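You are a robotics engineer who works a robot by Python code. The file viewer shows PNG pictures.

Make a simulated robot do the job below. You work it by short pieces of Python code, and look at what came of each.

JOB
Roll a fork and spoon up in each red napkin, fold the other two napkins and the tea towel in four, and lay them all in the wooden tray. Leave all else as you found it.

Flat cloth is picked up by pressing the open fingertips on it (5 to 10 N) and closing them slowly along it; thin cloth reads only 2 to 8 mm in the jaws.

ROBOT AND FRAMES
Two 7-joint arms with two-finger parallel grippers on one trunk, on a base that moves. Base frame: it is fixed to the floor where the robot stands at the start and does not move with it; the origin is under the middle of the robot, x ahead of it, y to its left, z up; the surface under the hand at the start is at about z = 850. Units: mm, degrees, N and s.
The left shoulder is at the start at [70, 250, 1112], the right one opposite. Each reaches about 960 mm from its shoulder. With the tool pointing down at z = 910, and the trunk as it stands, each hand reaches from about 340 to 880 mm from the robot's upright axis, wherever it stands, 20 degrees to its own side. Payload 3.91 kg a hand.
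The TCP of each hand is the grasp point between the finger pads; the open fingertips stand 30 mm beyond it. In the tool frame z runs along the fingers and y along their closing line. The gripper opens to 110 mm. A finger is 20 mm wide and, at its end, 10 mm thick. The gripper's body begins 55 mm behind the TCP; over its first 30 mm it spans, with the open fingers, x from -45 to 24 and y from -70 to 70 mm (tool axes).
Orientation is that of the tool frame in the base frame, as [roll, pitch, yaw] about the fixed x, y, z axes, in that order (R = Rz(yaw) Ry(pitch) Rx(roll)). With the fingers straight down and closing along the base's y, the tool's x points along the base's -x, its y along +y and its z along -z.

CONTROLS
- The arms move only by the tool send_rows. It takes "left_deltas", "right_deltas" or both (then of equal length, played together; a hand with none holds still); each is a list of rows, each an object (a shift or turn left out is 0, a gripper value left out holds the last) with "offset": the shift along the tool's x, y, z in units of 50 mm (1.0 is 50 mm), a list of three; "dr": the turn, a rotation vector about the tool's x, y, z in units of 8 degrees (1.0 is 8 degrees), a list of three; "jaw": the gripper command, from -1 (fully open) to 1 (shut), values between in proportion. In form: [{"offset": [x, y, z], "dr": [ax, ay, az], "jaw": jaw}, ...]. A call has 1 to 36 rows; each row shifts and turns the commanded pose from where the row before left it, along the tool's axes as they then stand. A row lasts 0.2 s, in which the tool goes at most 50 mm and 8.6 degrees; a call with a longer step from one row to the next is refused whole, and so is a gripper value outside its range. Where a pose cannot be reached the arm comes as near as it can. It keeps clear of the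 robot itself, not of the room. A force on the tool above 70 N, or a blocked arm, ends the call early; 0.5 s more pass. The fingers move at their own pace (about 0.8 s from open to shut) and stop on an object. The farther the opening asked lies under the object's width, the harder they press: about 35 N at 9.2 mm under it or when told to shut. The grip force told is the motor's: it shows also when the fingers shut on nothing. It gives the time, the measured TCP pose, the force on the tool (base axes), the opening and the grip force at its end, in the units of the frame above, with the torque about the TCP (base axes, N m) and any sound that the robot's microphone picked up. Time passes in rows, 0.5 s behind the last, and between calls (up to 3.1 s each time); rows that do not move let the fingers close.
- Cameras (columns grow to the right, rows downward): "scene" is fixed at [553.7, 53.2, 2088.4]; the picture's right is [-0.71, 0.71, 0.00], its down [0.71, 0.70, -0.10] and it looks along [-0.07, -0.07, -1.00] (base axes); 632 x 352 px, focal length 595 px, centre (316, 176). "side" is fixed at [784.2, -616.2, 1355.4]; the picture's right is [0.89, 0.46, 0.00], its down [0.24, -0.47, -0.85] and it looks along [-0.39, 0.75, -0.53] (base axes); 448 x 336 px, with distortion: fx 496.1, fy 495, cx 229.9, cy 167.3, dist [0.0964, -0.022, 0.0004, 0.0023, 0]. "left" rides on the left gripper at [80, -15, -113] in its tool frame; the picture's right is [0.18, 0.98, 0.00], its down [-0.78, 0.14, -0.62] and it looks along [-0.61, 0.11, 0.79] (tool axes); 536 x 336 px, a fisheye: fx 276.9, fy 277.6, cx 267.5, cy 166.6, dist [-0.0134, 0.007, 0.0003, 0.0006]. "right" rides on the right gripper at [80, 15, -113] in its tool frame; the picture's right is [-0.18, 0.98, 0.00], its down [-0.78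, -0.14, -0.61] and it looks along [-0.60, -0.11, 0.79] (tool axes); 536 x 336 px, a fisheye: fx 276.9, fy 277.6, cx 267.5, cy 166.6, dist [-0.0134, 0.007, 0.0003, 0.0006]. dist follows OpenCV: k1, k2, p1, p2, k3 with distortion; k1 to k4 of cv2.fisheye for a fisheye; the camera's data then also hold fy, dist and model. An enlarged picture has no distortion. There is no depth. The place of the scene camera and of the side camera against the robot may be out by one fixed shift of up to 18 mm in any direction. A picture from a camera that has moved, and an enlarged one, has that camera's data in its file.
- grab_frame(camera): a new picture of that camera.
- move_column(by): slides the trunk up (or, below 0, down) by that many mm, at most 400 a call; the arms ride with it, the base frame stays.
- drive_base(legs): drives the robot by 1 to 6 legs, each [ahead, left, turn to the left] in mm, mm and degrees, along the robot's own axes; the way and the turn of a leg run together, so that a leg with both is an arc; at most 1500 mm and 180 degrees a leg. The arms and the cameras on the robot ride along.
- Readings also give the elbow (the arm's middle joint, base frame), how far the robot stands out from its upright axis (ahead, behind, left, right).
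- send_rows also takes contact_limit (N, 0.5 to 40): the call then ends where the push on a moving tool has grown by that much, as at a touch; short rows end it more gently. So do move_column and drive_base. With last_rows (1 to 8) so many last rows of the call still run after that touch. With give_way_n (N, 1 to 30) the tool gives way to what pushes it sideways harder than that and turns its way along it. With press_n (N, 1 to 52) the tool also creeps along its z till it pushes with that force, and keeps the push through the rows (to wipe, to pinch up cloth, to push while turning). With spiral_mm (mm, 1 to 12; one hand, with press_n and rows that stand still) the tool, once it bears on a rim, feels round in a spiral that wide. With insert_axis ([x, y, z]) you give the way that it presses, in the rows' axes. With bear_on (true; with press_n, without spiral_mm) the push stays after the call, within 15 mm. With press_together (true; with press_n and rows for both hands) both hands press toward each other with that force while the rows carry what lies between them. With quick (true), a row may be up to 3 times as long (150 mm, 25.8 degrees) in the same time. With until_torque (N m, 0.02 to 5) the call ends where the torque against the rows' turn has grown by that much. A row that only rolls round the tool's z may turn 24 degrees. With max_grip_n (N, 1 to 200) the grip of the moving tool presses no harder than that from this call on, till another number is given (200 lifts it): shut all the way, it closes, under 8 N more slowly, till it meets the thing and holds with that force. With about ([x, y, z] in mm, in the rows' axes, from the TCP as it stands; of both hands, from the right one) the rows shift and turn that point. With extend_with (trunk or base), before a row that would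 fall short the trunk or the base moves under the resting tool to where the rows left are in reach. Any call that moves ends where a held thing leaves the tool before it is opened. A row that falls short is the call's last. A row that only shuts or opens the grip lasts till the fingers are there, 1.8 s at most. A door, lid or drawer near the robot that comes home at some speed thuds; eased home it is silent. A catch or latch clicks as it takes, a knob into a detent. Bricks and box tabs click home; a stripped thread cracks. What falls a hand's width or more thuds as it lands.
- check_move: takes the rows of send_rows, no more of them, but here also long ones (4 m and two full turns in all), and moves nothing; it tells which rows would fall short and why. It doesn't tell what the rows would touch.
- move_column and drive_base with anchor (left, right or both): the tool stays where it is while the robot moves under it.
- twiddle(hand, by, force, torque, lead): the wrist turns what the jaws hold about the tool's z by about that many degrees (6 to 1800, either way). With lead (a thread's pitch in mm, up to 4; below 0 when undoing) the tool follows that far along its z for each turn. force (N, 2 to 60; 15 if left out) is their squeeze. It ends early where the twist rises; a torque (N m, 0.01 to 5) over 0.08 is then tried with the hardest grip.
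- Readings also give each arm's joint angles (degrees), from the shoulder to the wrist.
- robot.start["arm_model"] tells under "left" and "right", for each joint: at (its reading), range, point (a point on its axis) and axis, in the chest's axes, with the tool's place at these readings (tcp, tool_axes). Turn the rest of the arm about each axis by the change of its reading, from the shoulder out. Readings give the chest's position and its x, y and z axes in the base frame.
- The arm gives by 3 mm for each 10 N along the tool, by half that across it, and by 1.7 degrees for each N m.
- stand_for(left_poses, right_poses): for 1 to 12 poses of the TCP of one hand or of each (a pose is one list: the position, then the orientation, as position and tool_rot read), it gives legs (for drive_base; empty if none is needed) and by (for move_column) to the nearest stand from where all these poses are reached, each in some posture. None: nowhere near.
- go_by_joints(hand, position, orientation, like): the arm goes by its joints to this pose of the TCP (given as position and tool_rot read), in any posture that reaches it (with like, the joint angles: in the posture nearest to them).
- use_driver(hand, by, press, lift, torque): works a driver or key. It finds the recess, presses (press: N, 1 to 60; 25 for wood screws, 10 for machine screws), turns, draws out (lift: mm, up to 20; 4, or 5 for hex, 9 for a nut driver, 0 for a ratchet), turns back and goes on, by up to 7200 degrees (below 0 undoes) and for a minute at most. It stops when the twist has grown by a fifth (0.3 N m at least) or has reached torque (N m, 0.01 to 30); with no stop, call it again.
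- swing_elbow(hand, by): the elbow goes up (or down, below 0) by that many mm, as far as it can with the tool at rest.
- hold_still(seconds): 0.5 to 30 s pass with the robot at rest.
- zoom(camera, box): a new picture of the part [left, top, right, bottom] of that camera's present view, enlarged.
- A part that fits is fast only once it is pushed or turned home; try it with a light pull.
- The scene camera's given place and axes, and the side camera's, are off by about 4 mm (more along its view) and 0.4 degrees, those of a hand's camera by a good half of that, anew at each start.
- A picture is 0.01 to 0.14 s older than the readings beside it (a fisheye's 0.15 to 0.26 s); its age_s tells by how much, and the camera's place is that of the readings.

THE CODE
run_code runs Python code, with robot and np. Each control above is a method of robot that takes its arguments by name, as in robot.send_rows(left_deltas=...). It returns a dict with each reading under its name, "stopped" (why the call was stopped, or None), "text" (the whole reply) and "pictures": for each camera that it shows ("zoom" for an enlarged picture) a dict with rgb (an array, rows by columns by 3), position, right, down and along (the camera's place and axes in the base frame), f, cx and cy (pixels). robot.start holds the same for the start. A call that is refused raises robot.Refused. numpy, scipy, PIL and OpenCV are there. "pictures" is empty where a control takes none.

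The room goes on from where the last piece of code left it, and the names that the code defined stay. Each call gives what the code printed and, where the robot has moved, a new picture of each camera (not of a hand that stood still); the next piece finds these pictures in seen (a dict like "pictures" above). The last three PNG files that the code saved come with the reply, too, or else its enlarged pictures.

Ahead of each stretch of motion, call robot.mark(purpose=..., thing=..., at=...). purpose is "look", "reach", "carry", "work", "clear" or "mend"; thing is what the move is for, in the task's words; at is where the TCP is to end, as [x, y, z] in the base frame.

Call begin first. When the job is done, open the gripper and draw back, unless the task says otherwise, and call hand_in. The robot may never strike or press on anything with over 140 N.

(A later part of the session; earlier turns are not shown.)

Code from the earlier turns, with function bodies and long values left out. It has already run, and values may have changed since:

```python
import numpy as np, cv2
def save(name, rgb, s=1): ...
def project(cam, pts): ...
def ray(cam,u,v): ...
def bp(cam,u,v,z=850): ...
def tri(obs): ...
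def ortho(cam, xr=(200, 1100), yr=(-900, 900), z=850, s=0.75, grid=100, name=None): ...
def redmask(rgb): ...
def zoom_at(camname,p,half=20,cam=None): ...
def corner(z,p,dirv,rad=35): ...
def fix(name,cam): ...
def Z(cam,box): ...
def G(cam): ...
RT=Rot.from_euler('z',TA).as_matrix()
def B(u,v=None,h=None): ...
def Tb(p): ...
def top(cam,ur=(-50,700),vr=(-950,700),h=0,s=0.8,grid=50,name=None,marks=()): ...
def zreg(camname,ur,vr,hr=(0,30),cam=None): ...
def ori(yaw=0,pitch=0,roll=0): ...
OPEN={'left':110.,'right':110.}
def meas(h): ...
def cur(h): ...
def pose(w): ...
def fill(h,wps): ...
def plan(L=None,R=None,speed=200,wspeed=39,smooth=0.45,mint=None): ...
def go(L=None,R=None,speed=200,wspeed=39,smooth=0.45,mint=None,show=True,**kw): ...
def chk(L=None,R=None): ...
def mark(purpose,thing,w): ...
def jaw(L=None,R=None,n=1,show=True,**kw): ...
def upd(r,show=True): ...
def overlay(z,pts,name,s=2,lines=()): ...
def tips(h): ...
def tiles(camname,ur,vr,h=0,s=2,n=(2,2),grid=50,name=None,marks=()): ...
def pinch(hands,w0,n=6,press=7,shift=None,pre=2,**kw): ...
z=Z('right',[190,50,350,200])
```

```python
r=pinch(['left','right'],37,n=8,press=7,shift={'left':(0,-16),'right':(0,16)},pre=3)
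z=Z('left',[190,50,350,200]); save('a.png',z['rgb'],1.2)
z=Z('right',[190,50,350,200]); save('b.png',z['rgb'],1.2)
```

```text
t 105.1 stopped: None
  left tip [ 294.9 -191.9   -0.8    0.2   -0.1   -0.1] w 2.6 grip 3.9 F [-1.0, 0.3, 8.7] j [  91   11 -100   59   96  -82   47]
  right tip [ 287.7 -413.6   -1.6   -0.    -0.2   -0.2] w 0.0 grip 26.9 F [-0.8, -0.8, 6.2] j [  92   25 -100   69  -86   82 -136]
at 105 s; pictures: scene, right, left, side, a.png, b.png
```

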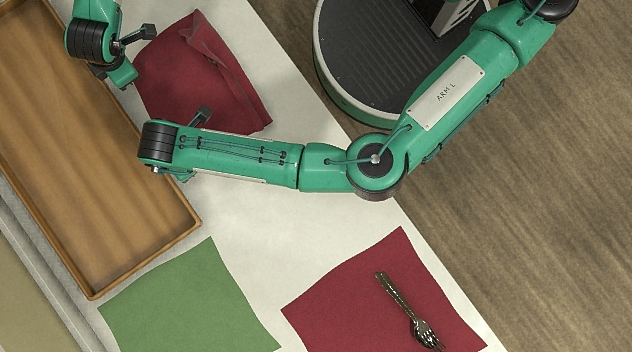

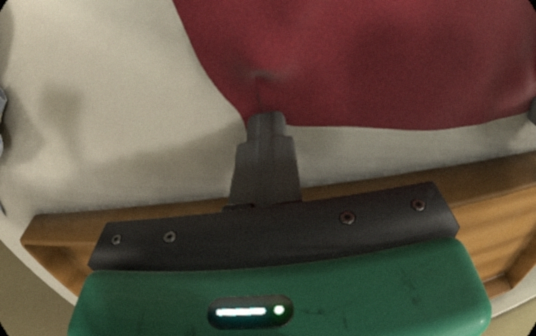

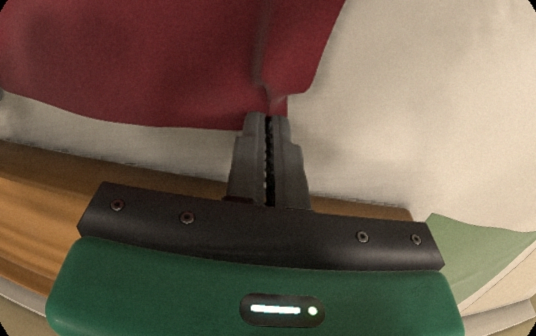

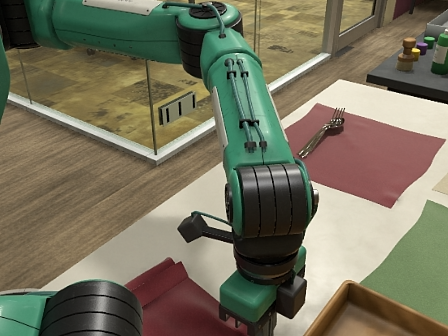

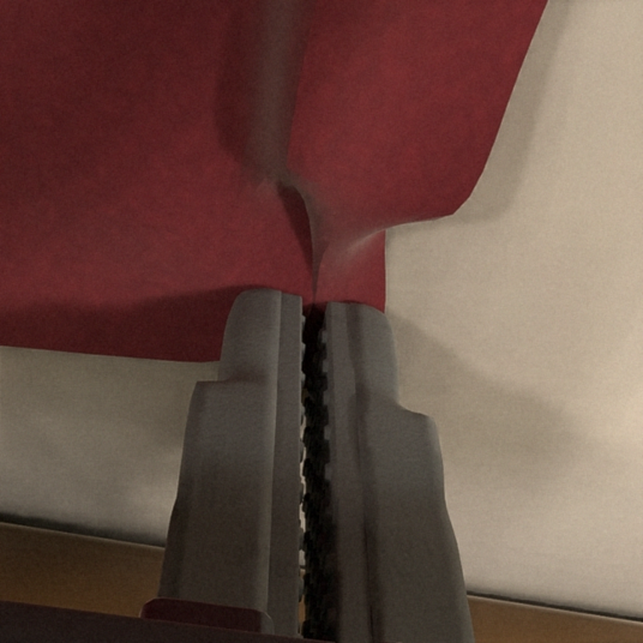

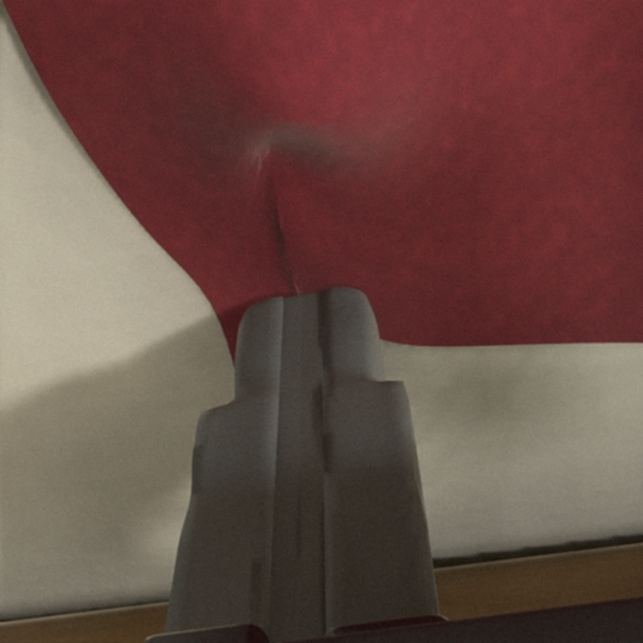

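```python
mark('mend','red napkin far right corner',(283,-421,1,0))
r=go(R=[dict(h=12),dict(u=283,v=-421,h=14,w=56)],speed=60,mint=[0.3,0.6],smooth=0.2)
tiles('right',(220,340),(-480,-350),h=0,s=5,n=(1,1),name='a.png',grid=10)
z=Z('left',[190,50,350,200]); save('b.png',z['rgb'],1.2)
```

```text
rows 6
t 107.3 stopped: None
  left tip [ 295.  -192.    -0.8    0.2   -0.    -0.1] w 2.6 grip 4.1 F [-1.4, 0.3, 8.2] j [  91   12 -100   59   96  -82   47]
  right tip [ 282.6 -420.8    9.2   -0.    -0.2    0. ] w 55.5 grip 0.1 F [-0.4, 0.2, -0.2] j [  93   27 -100   71  -85   83 -136]
at 107 s; pictures: scene, right, side, a.png, b.png
```

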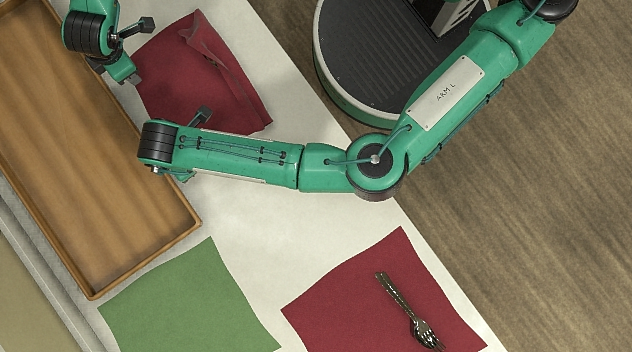

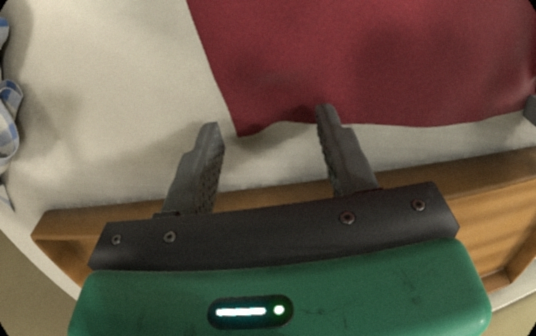

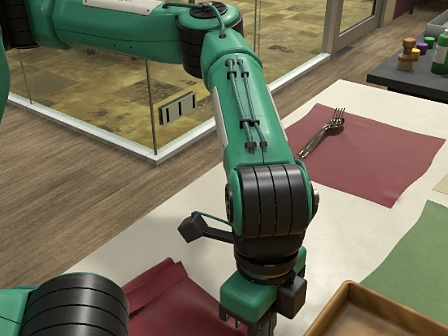

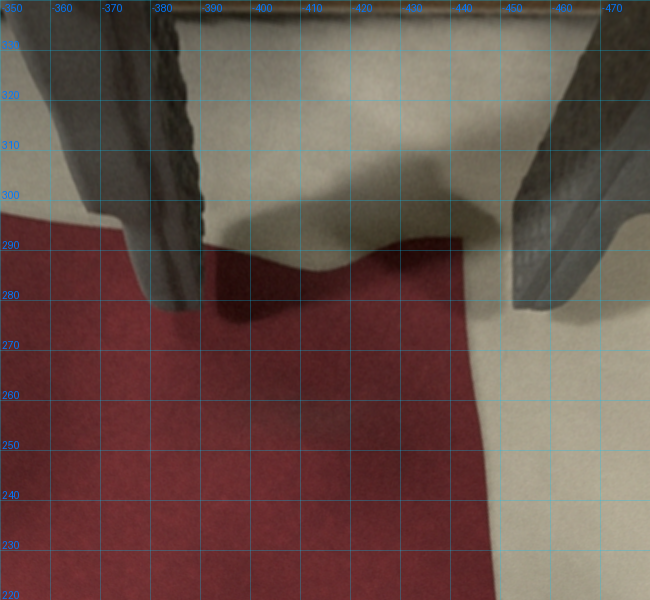

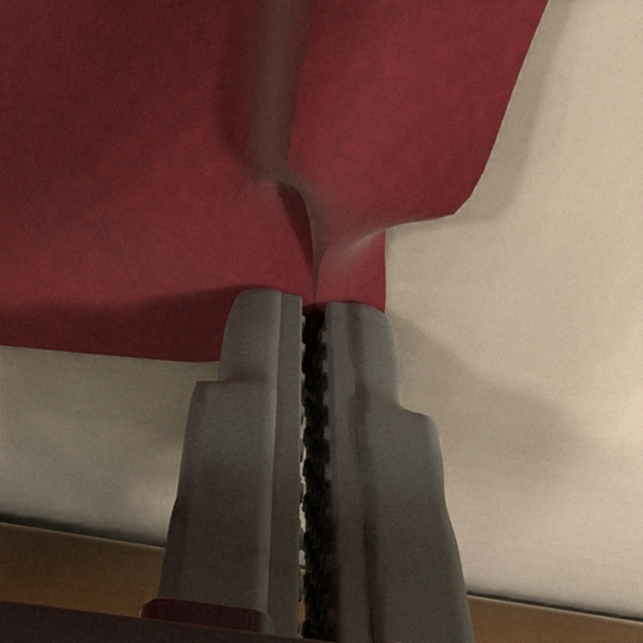

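```python
r=go(R=[dict(u=285,v=-409,h=1.2)],speed=50,smooth=0.2,show=False)
r=pinch(['right'],55,n=9,press=8,shift={'right':(0,20)},pre=3)
r=upd(robot.send_rows(left_deltas=[{'jaw':1.0}]))
z=Z('left',[190,50,350,200]); save('a.png',z['rgb'],1.2)
z=Z('right',[190,50,350,200]); save('b.png',z['rgb'],1.2)
```

```text
t 111.1 stopped: None
  left tip [ 294.9 -191.9   -0.8    0.2   -0.1   -0.1] w 2.6 grip 3.2 F [-0.7, 0.0, 8.0] j [  91   11 -100   59   96  -82   47]
  right tip [ 285.9 -389.4   -1.7   -0.2   -0.2   -0.2] w 10.0 grip 34.2 F [-1.1, -0.8, 7.3] j [  92   23 -100   68  -86   82 -134]
t 111.4 stopped: None
  left tip [ 294.9 -191.9   -0.8    0.2   -0.1   -0.1] w 2.6 grip 3.7 F [-0.6, 0.0, 7.9] j [  91   11 -100   59   96  -82   47]
  right tip [ 285.9 -389.4   -1.7   -0.2   -0.2   -0.2] w 10.0 grip 34.3 F [-1.3, -1.2, 7.3] j [  92   23 -100   68  -86   82 -134]
at 111 s; pictures: scene, right, side, a.png, b.png
```

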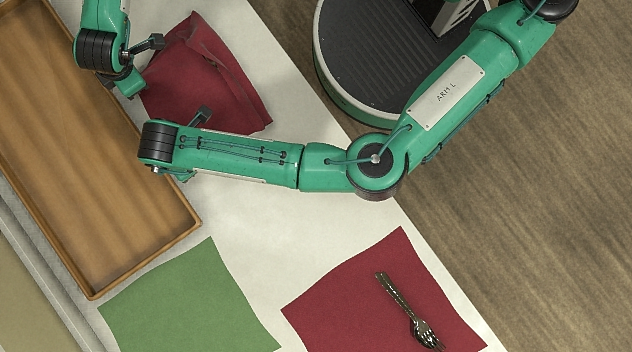

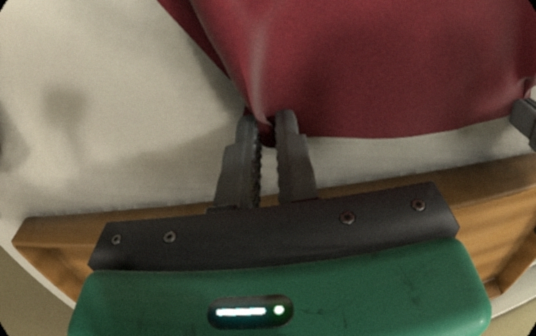

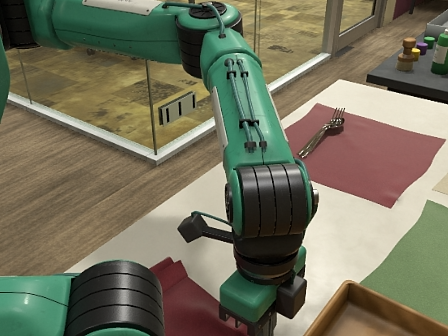

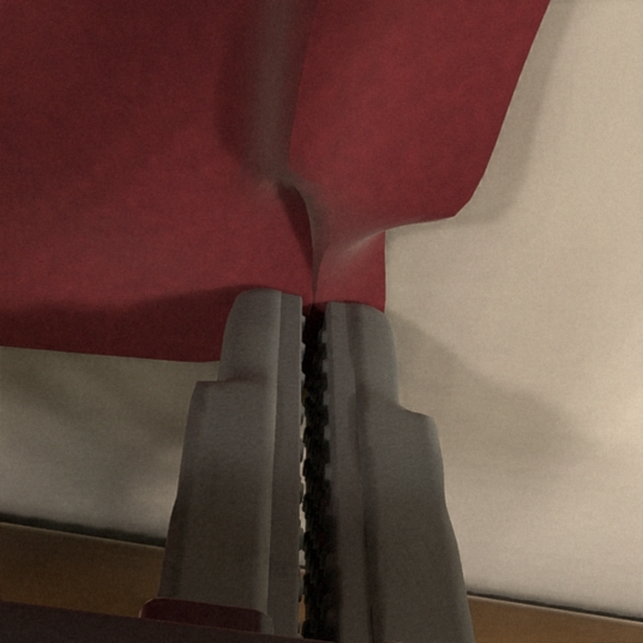

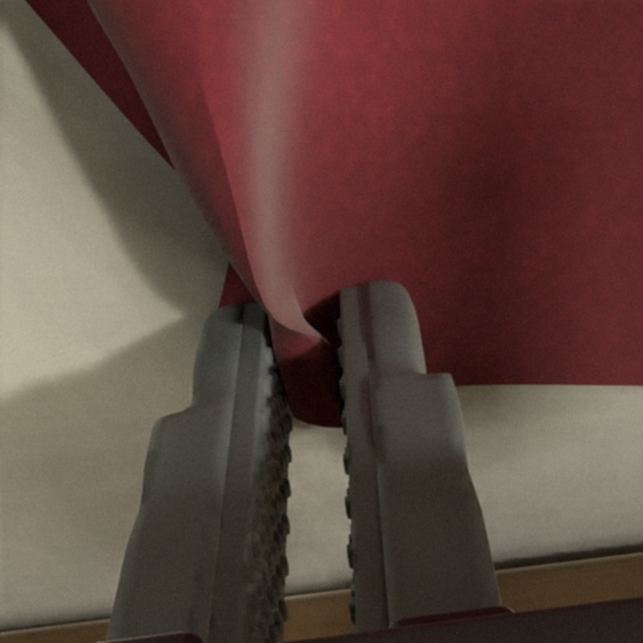

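```python
r=upd(robot.send_rows(left_deltas=[{'jaw':1-7/55},{'jaw':1.0}]))
z=Z('left',[190,50,350,200]); save('a.png',z['rgb'],1.2)
```

```text
t 118.0 stopped: None
  left tip [ 294.9 -191.    -0.2    0.2    0.1   -0. ] w 2.0 grip 2.9 F [-0.5, -0.2, 0.3] j [  91   12 -100   59   96  -82   47]
  right tip [ 286.2 -389.4   -1.7   -0.2   -0.2   -0.2] w 10.0 grip 34.3 F [-1.6, -0.8, 7.7] j [  92   23 -100   69  -86   82 -134]
at 118 s; pictures: scene, side, a.png
```

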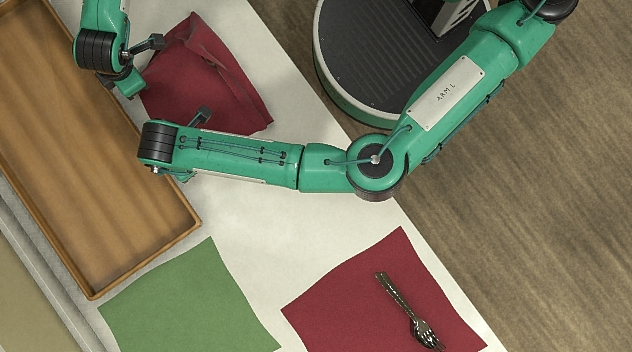

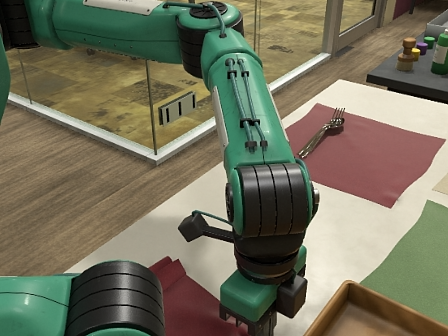

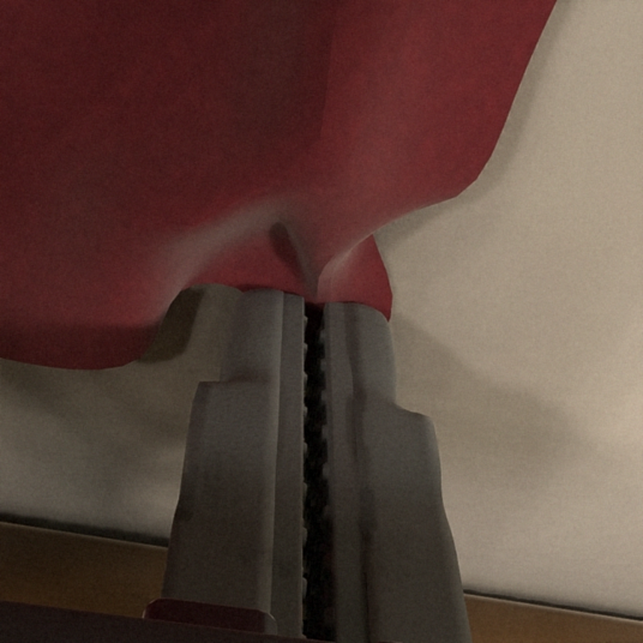

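```python
print(r['text'][:420])
mark('work','wrap the red napkin round the cutlery',(280,-190,25,0))
r=go(L=[dict(u=285,v=-188,h=22)],R=[dict(u=277,v=-398,h=22)],speed=60,smooth=0.3)
z=Z('left',[170,20,370,200]); save('a.png',z['rgb'],1.2)
z=Z('right',[170,20,370,200]); save('b.png',z['rgb'],1.2)
tiles('scene',(30,340),(-470,-120),h=8,s=2.8,n=(2,2),name='c.png',grid=25)
```

```text
t: 118.0
left_position: [637.3, -231.6, 879.8]
left_tool_rot: [-180.0, -0.1, 171.9]
left_ft_force: [-0.5, -0.2, 0.3]
left_mean force: [-0.43, -0.19, 0.35]
left_moment: [0.02, -0.07, 0.0]
left_gripper_width: 2.0
left_finger_force: 2.9
left_joint angles: [91.4, 11.5, -99.8, 59.2, 96.0, -82.4, 47.0]
left_elbow: [407.0, 59.1, 1118.9]
right_position: [599.9, -426.5, 878.3]
right_tool_rot: [-179.8, 0.2, 171.5]
right_ft_for
rows 4
t 119.3 stopped: None
  left tip [ 285.5 -189.    17.5    0.2    0.2   -0. ] w 2.0 grip 2.5 F [-0.2, 0.1, 0.3] j [ 93  13 -99  63  96 -84  49]
  right tip [ 276.  -397.6   17.4   -0.2   -0.1   -0.1] w 9.9 grip 34.1 F [-0.3, 0.2, -0.1] j [  93   25  -99   72  -85   84 -133]
at 119 s; pictures: scene, right, left, side, a.png, b.png, c.png
```

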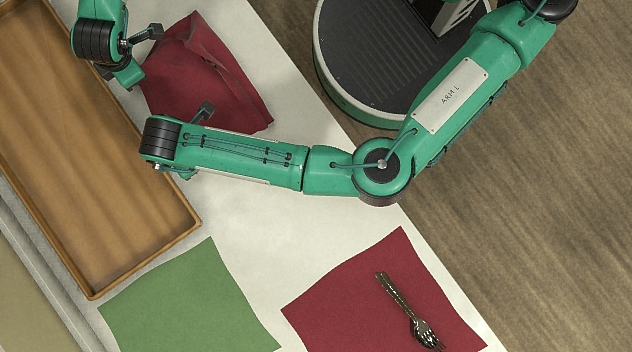

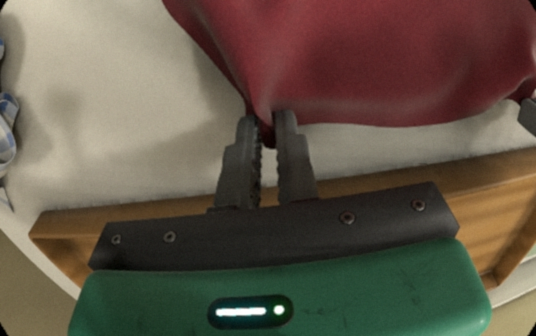

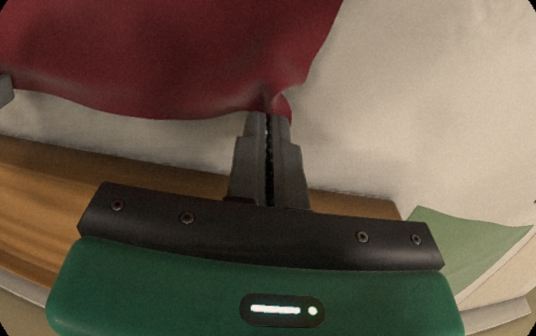

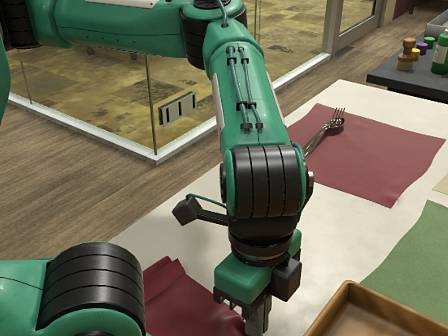

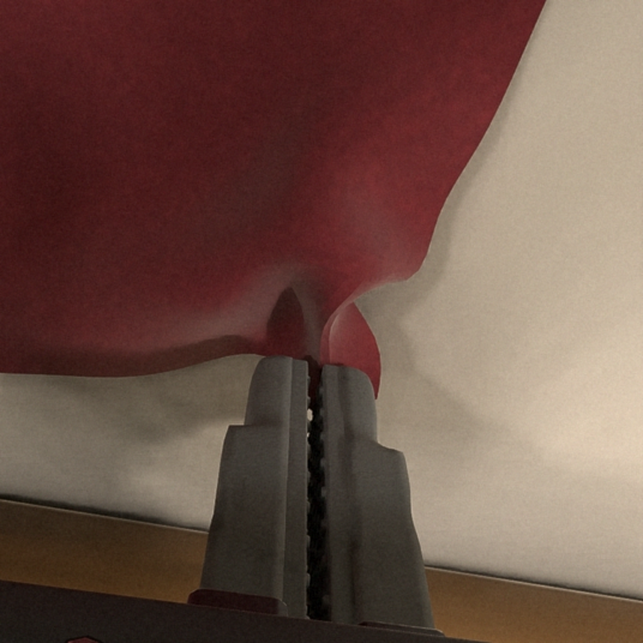

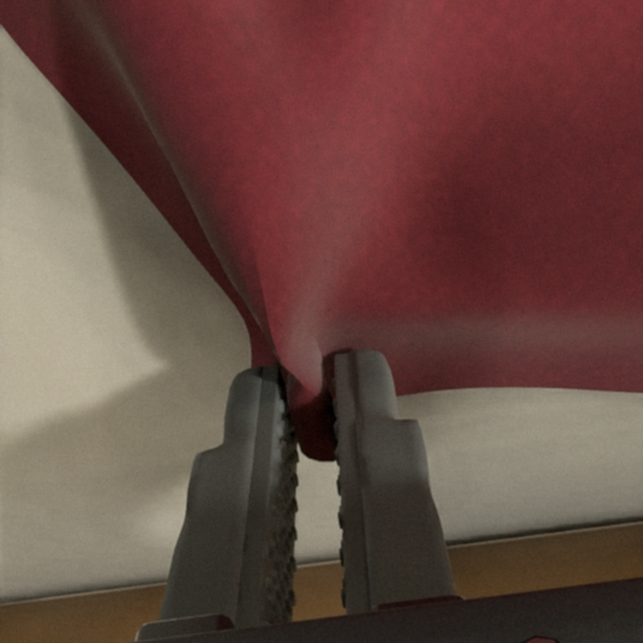

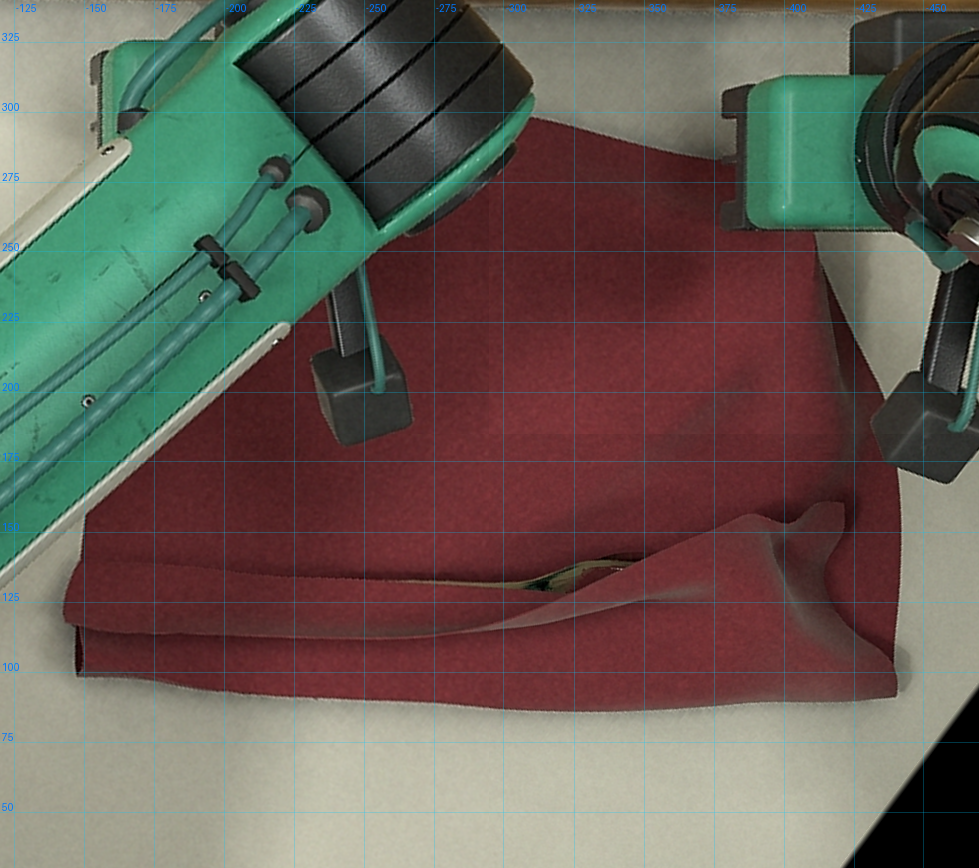

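```python
Lp=[(262,75,-3),(225,118,-6),(178,143,-10),(122,146,-14),(72,126,-18),(35,88,-21),(12,48,-24),(5,16,-25)]
Rp=[(255,65,-3),(220,105,-6),(175,128,-10),(125,130,-14),(85,113,-18),(55,80,-21),(38,45,-24),(34,16,-25)]
LL=[dict(u=a,h=b,pitch=c,v=-180) for a,b,c in Lp]; RR=[dict(u=a,h=b,pitch=c,v=-408) for a,b,c in Rp]
c=chk(L=LL,R=RR)
if 'every row' in c['text']:
    mark('work','wrap the red napkin round the cutlery',(34,-408,16,0,-25))
    r=go(L=LL,R=RR,speed=130,smooth=0.4)
    tiles('scene',(-30,230),(-470,-120),h=12,s=2.8,n=(2,2),name='c.png',grid=25)
    z=zreg('side',(0,180),(-350,-130),(0,40)); save('b.png',z['rgb'],2)
```

```text
every row is in reach
rows 19
t 121.1 stopped: stopped in row 7 (left hand): the held thing left the tool; the commanded pose is now the measured one
  left tip [ 216.1 -178.6  120.3   -0.    -6.9   -0.3] w 0.0 grip 27.3 F [-0.2, 0.1, 0.5] j [102  23 -96  87  95 -86  63]
  right tip [ 212.5 -408.   106.8   -0.2   -7.    -0.1] w 9.9 grip 34.1 F [0.0, 0.3, -0.3] j [ 102   35  -96   93  -87   86 -122]
   ['stopped in row 7 (left hand): the held thing left the tool; the commanded pose is now the measured one']
at 121 s; pictures: scene, right, left, side, c.png, b.png
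```

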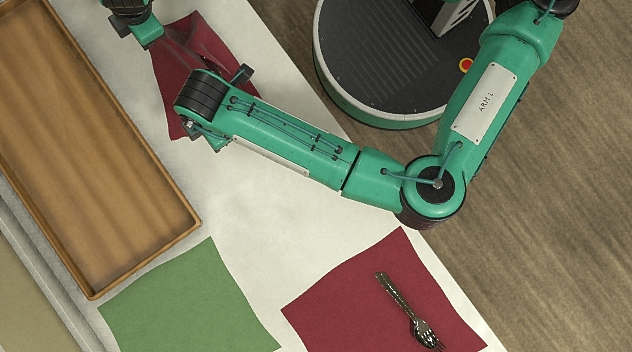

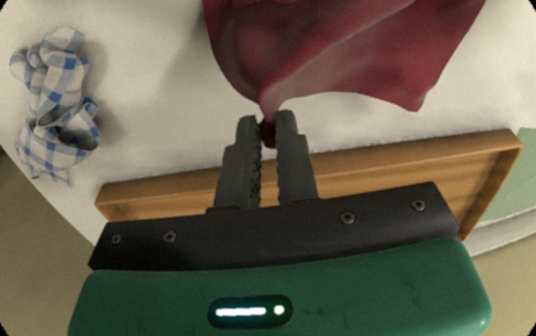

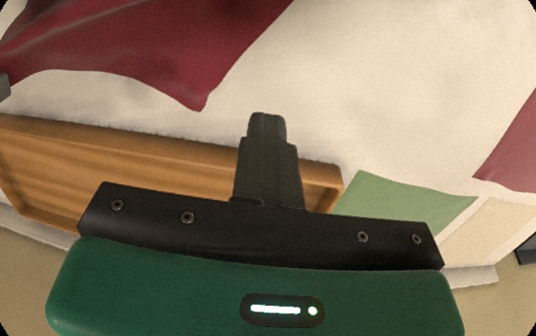

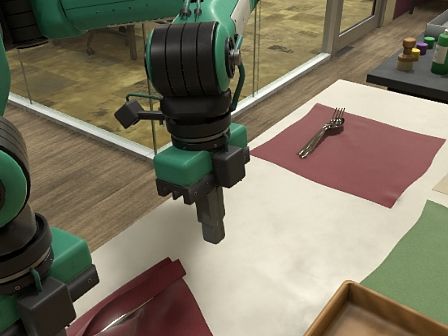

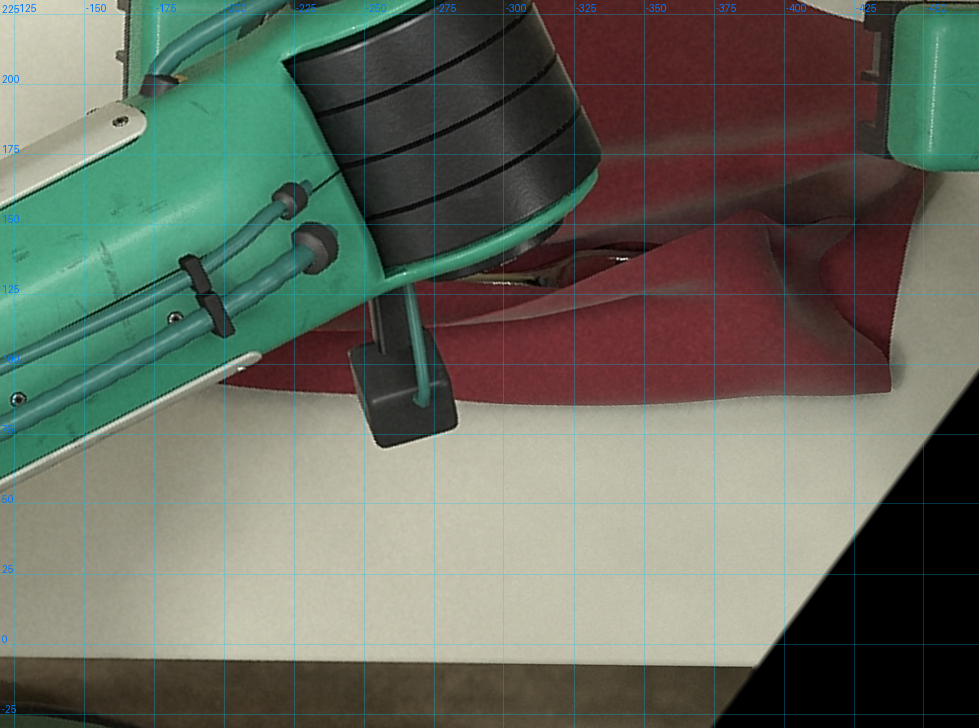

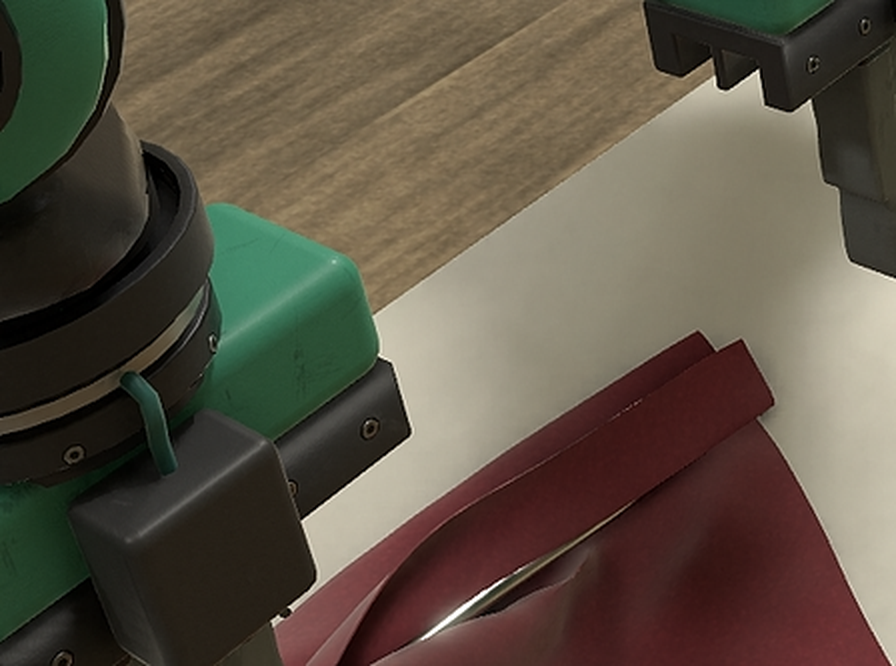

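```python
tiles('left',(150,340),(-340,-120),h=0,s=4,n=(1,1),name='a.png',grid=10)
z=Z('left',[40,0,330,150]); save('b.png',z['rgb'],1.6)
z=Z('right',[200,0,520,170]); save('c.png',z['rgb'],1.6)
```

```text
at 121 s; pictures: a.png, b.png, c.png
```

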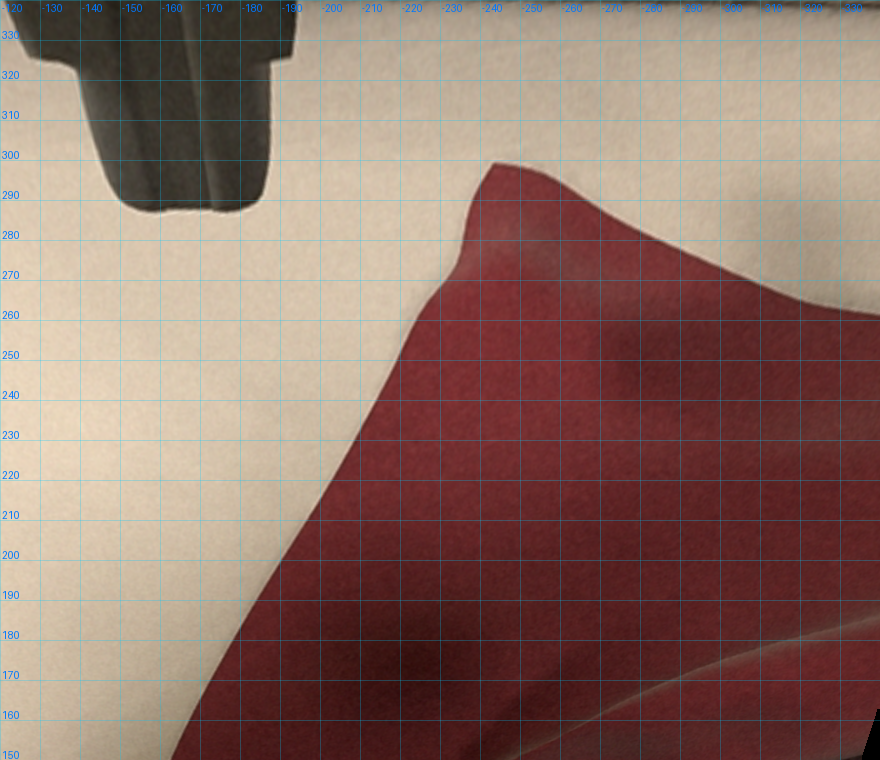

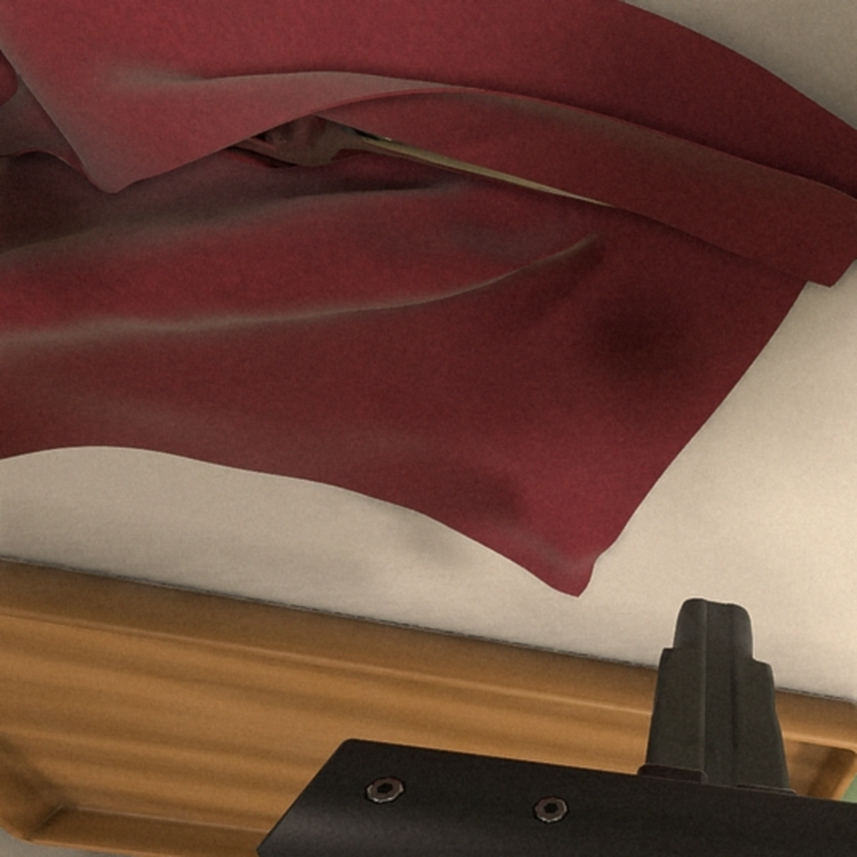

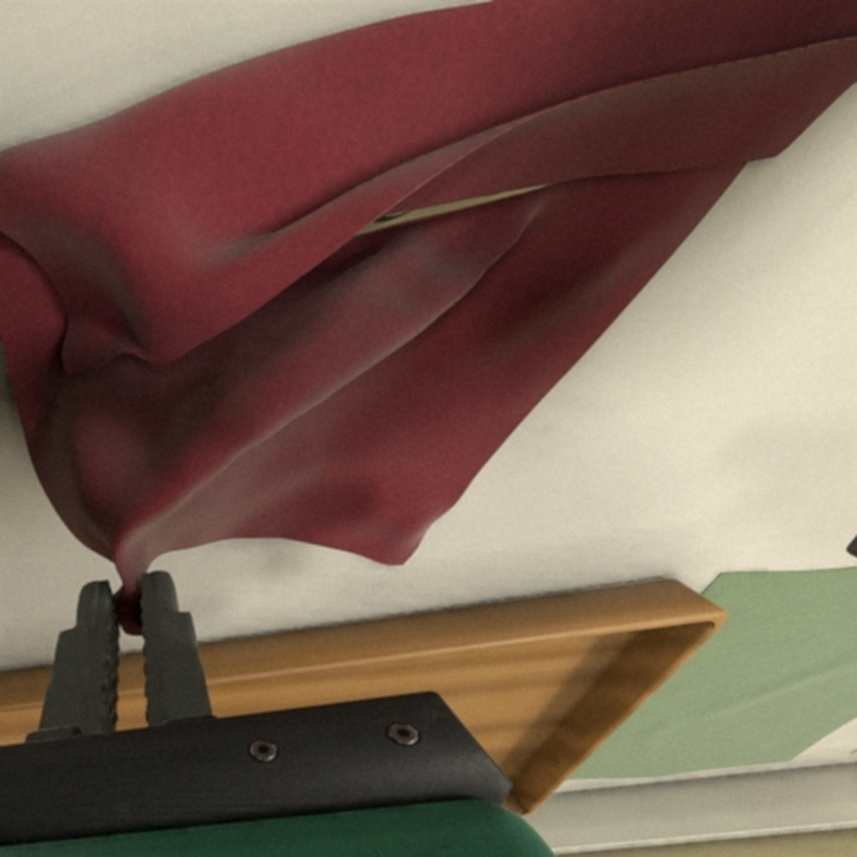

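```python
zl=Z('left',[40,0,330,150]); zr=Z('right',[200,0,520,170])
p,e=tri([(zl,578/1.6,596/1.6),(zr,403/1.6,565/1.6)]); print(Tb(p),e)
c=chk(L=[dict(u=277,v=-266,h=40,yaw=-24,pitch=0,roll=0),dict(h=1)])
```

```text
[ 300.9 -244.4   -3.6] [0.10781941247240195, 0.10781941247230961]
every row is in reach
at 121 s; pictures: scene, side, 271_zoom.png, 272_zoom.png
```

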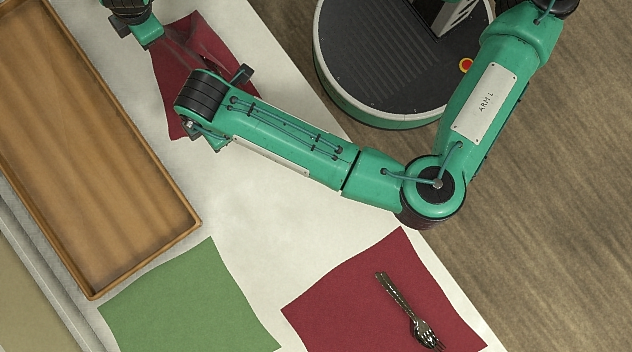

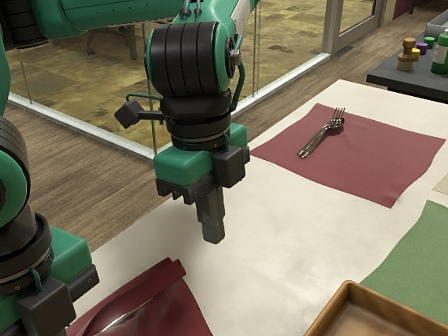

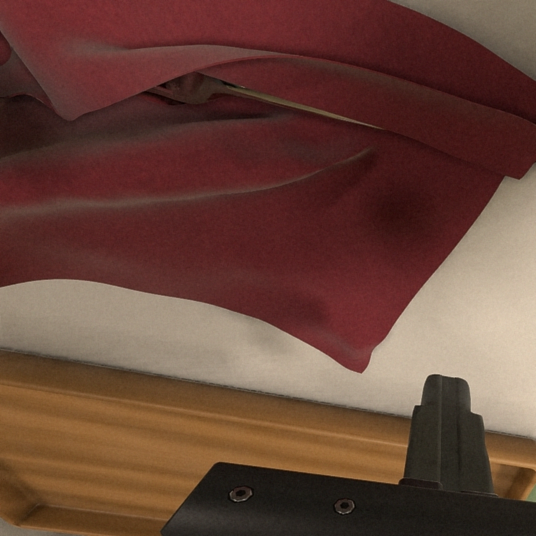

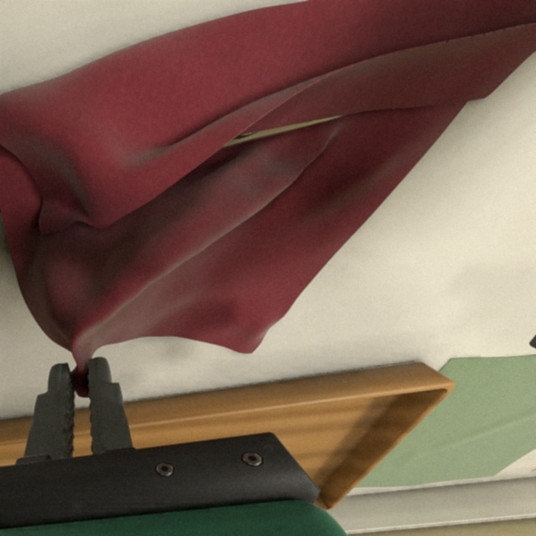

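```python
def pinch(hands,w0,n=8,press=8,shift=None,pre=3,last=9,**kw):
    a={}
    for h in hands:
        p,R=meas(h); d=np.zeros(3) if not shift or h not in shift else R.T@(RT@np.array([*shift[h],0.]))
        w=w0[h] if isinstance(w0,dict) else w0
        ws=list(np.linspace(w,last,n)[1:])+[0.]
        rows=[{'offset':[0,0,0]} for _ in range(pre+n+1)]
        for i in range(n):
            rows[pre+i-1]['offset']=(d/n/50).tolist()
            rows[pre+i]['jaw']=float(1-ws[i]/55)
        a[h+'_deltas']=rows; OPEN[h]=0.
    return upd(robot.send_rows(**a,press_n=press,**kw))
mark('mend','red napkin far left corner',(277,-266,1,-24))
r=go(L=[dict(u=277,v=-262,h=35,yaw=-24,pitch=0,roll=0,w=52),dict(v=-266,h=1.5)],speed=[150,70])
z=Z('left',[170,30,370,200]); save('a.png',z['rgb'],1.2)
r=pinch(['left'],52,n=9,press=8)
z=Z('left',[170,30,370,200]); save('b.png',z['rgb'],1.2)
```

```text
rows 10
t 124.1 stopped: None
  left tip [ 276.2 -265.2    2.9  -24.    -0.     0. ] w 52.0 grip 0.1 F [-0.3, -0.5, 0.2] j [ 90   4 -98  57  94 -84  28]
  right tip [ 211.6 -408.6  107.2   -0.2   -7.    -0.1] w 9.9 grip 33.9 F [-0.1, 0.2, -0.5] j [ 101   35  -96   93  -87   86 -121]
t 133.7 stopped: None
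  left tip [ 276.  -266.    -1.   -24.2   -0.3   -0. ] w 6.0 grip 5.5 F [0.5, -0.7, 8.1] j [ 90   4 -97  58  94 -83  28]
  right tip [ 211.4 -408.5  107.4   -0.2   -7.1   -0. ] w 9.9 grip 34.0 F [-0.2, 0.3, -0.6] j [ 101   35  -96   93  -87   86 -121]
at 134 s; pictures: scene, left, side, a.png, b.png
```

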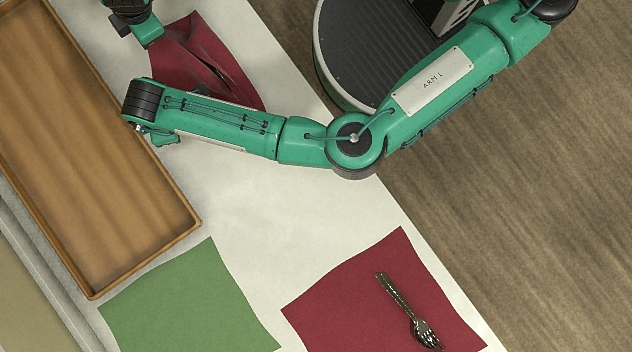

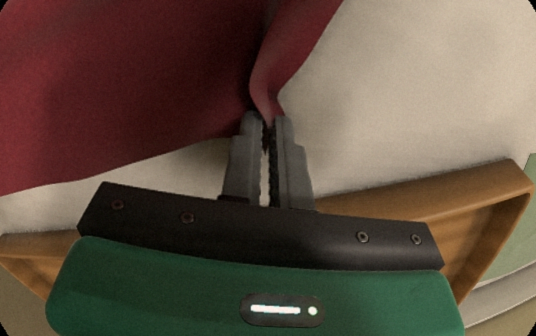

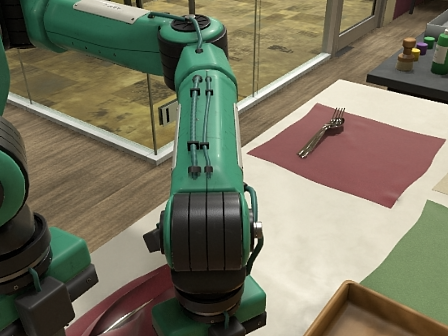

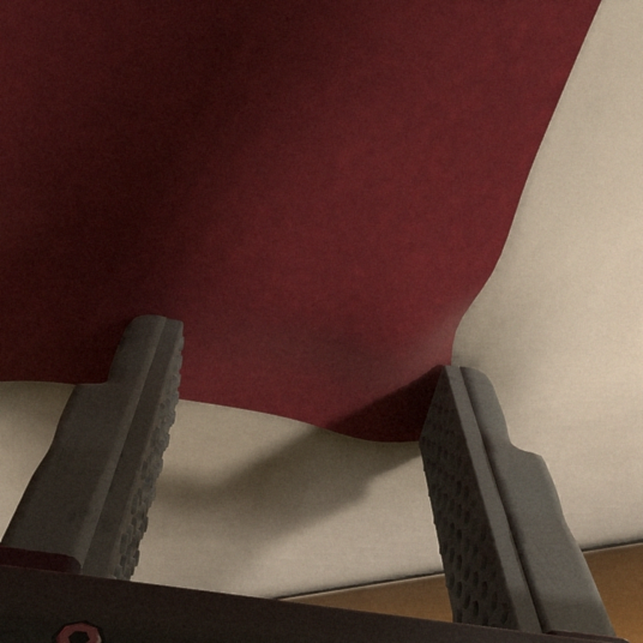

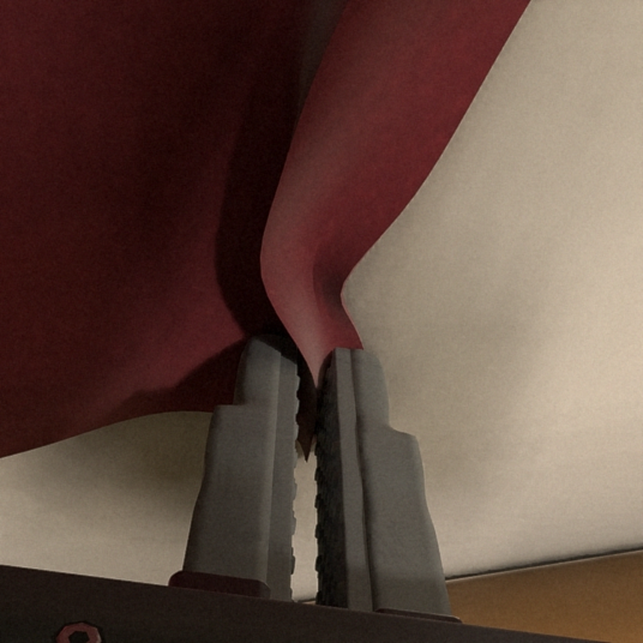

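```python
print(r['text'])
r=upd(robot.send_rows(left_deltas=[{'jaw':1.0},{'jaw':1.0}],max_grip_n=25))
print(r['text'][:300])
z=Z('left',[170,30,370,200]); save('b.png',z['rgb'],1.2)
```

```text
t: 133.7
left_position: [607.6, -303.0, 879.0]
left_tool_rot: [179.9, 0.3, 147.5]
left_ft_force: [0.5, -0.7, 8.1]
left_mean force: [0.13, -0.31, 7.85]
left_moment: [0.04, 0.03, 0.0]
left_gripper_width: 6.0
left_finger_force: 5.5
left_joint angles: [90.0, 4.5, -97.3, 57.5, 93.6, -83.4, 28.2]
left_elbow: [404.0, 9.9, 1111.1]
right_position: [519.5, -434.2, 987.2]
right_tool_rot: [-180.0, 7.1, 171.5]
right_ft_force: [-0.2, 0.3, -0.6]
right_mean force: [-0.06, 0.25, -0.49]
right_moment: [-0.01, -0.04, -0.03]
right_gripper_width: 9.9
right_finger_force: 34.0
right_joint angles: [101.4, 35.0, -96.4, 93.3, -87.0, 85.9, -121.4]
right_elbow: [238.0, -699.0, 1178.0]
left joints allow a turn about the tool's z of: [200.0, -140.0]
trunk travel left (down, up): [-547.0, 393.0]
robot x, y, heading: [-96.2, -182.9, -8.2]
stands out: [770.0, 290.0, 340.0, 540.0]
chest position: [-92.9, -186.2, 1112.9]
chest axes: [[0.9905, -0.1375, -0.0041], [0.1375, 0.9905, 0.0009], [0.0039, -0.0014, 1.0]]
t 134.7 stopped: None
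  left tip [ 276.2 -266.    -1.1  -24.2   -0.4    0.1] w 2.1 grip 21.0 F [0.5, -0.5, 8.2] j [ 90   4 -97  57  94 -84  28]
  right tip [ 211.3 -408.7  107.4   -0.2   -7.    -0.1] w 9.9 grip 33.6 F [-0.3, 0.1, -0.4] j [ 101   35  -96   93  -87   86 -122]
t: 134.7
left_position: [607.7, -303.1, 878.9]
left_tool_rot: [179.8, 0.3, 147.5]
left_ft_force: [0.5, -0.5, 8.2]
left_mean force: [0.01, -0.23, 8.21]
left_moment: [0.06, -0.02, 0.0]
left_gripper_width: 2.1
left_finger_force: 21.0
left_joint angles: [90.0, 4.4, -97.4, 57.4, 93.5, -83.5, 28.2]
left_e
at 135 s; pictures: scene, left, side, b.png
```

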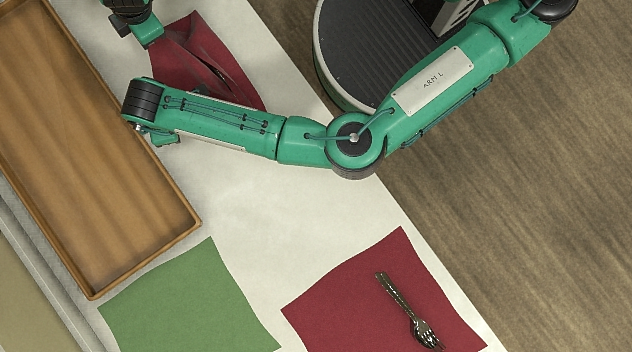

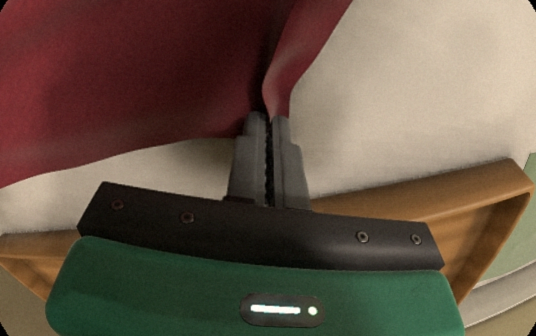

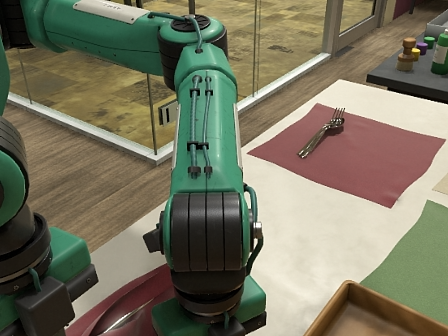

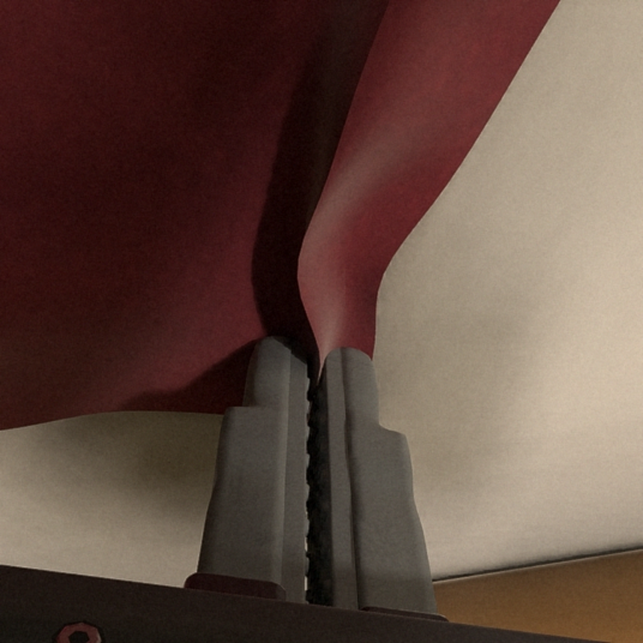

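```python
Lp=[(178,143,-10),(122,146,-14),(72,126,-18),(35,88,-21),(12,48,-24),(5,16,-25)]
Rp=[(175,128,-10),(125,130,-14),(85,113,-18),(55,80,-21),(38,45,-24),(34,16,-25)]
LL=[dict(u=262,v=-235,h=45,yaw=-15),dict(u=222,v=-188,h=112,yaw=0,pitch=-6)]+[dict(u=a,h=b,pitch=c,v=-184) for a,b,c in Lp]
RR=[None,None]+[dict(u=a,h=b,pitch=c,v=-408) for a,b,c in Rp]
mark('work','wrap the red napkin round the cutlery',(34,-408,16,0,-25))
r=go(L=LL,R=RR,speed=130,smooth=0.4)
tiles('scene',(-30,230),(-470,-120),h=12,s=2.8,n=(2,2),name='c.png',grid=25)
z=zreg('side',(0,180),(-350,-130),(0,40)); save('b.png',z['rgb'],2)
```

```text
rows 20
t 139.1 stopped: None
  left tip [   4.1 -186.9   15.6    0.3  -24.8   -1. ] w 2.2 grip 21.1 F [-0.2, -12.8, 1.6] j [  97   27 -106  134   62  -84  111]
  right tip [  33.1 -403.5   17.6   -0.1  -24.8    0.8] w 2.6 grip 7.7 F [0.7, 12.6, -0.2] j [  95   46 -105  137 -121   81  -84]
at 139 s; pictures: scene, right, left, side, c.png, b.png
```

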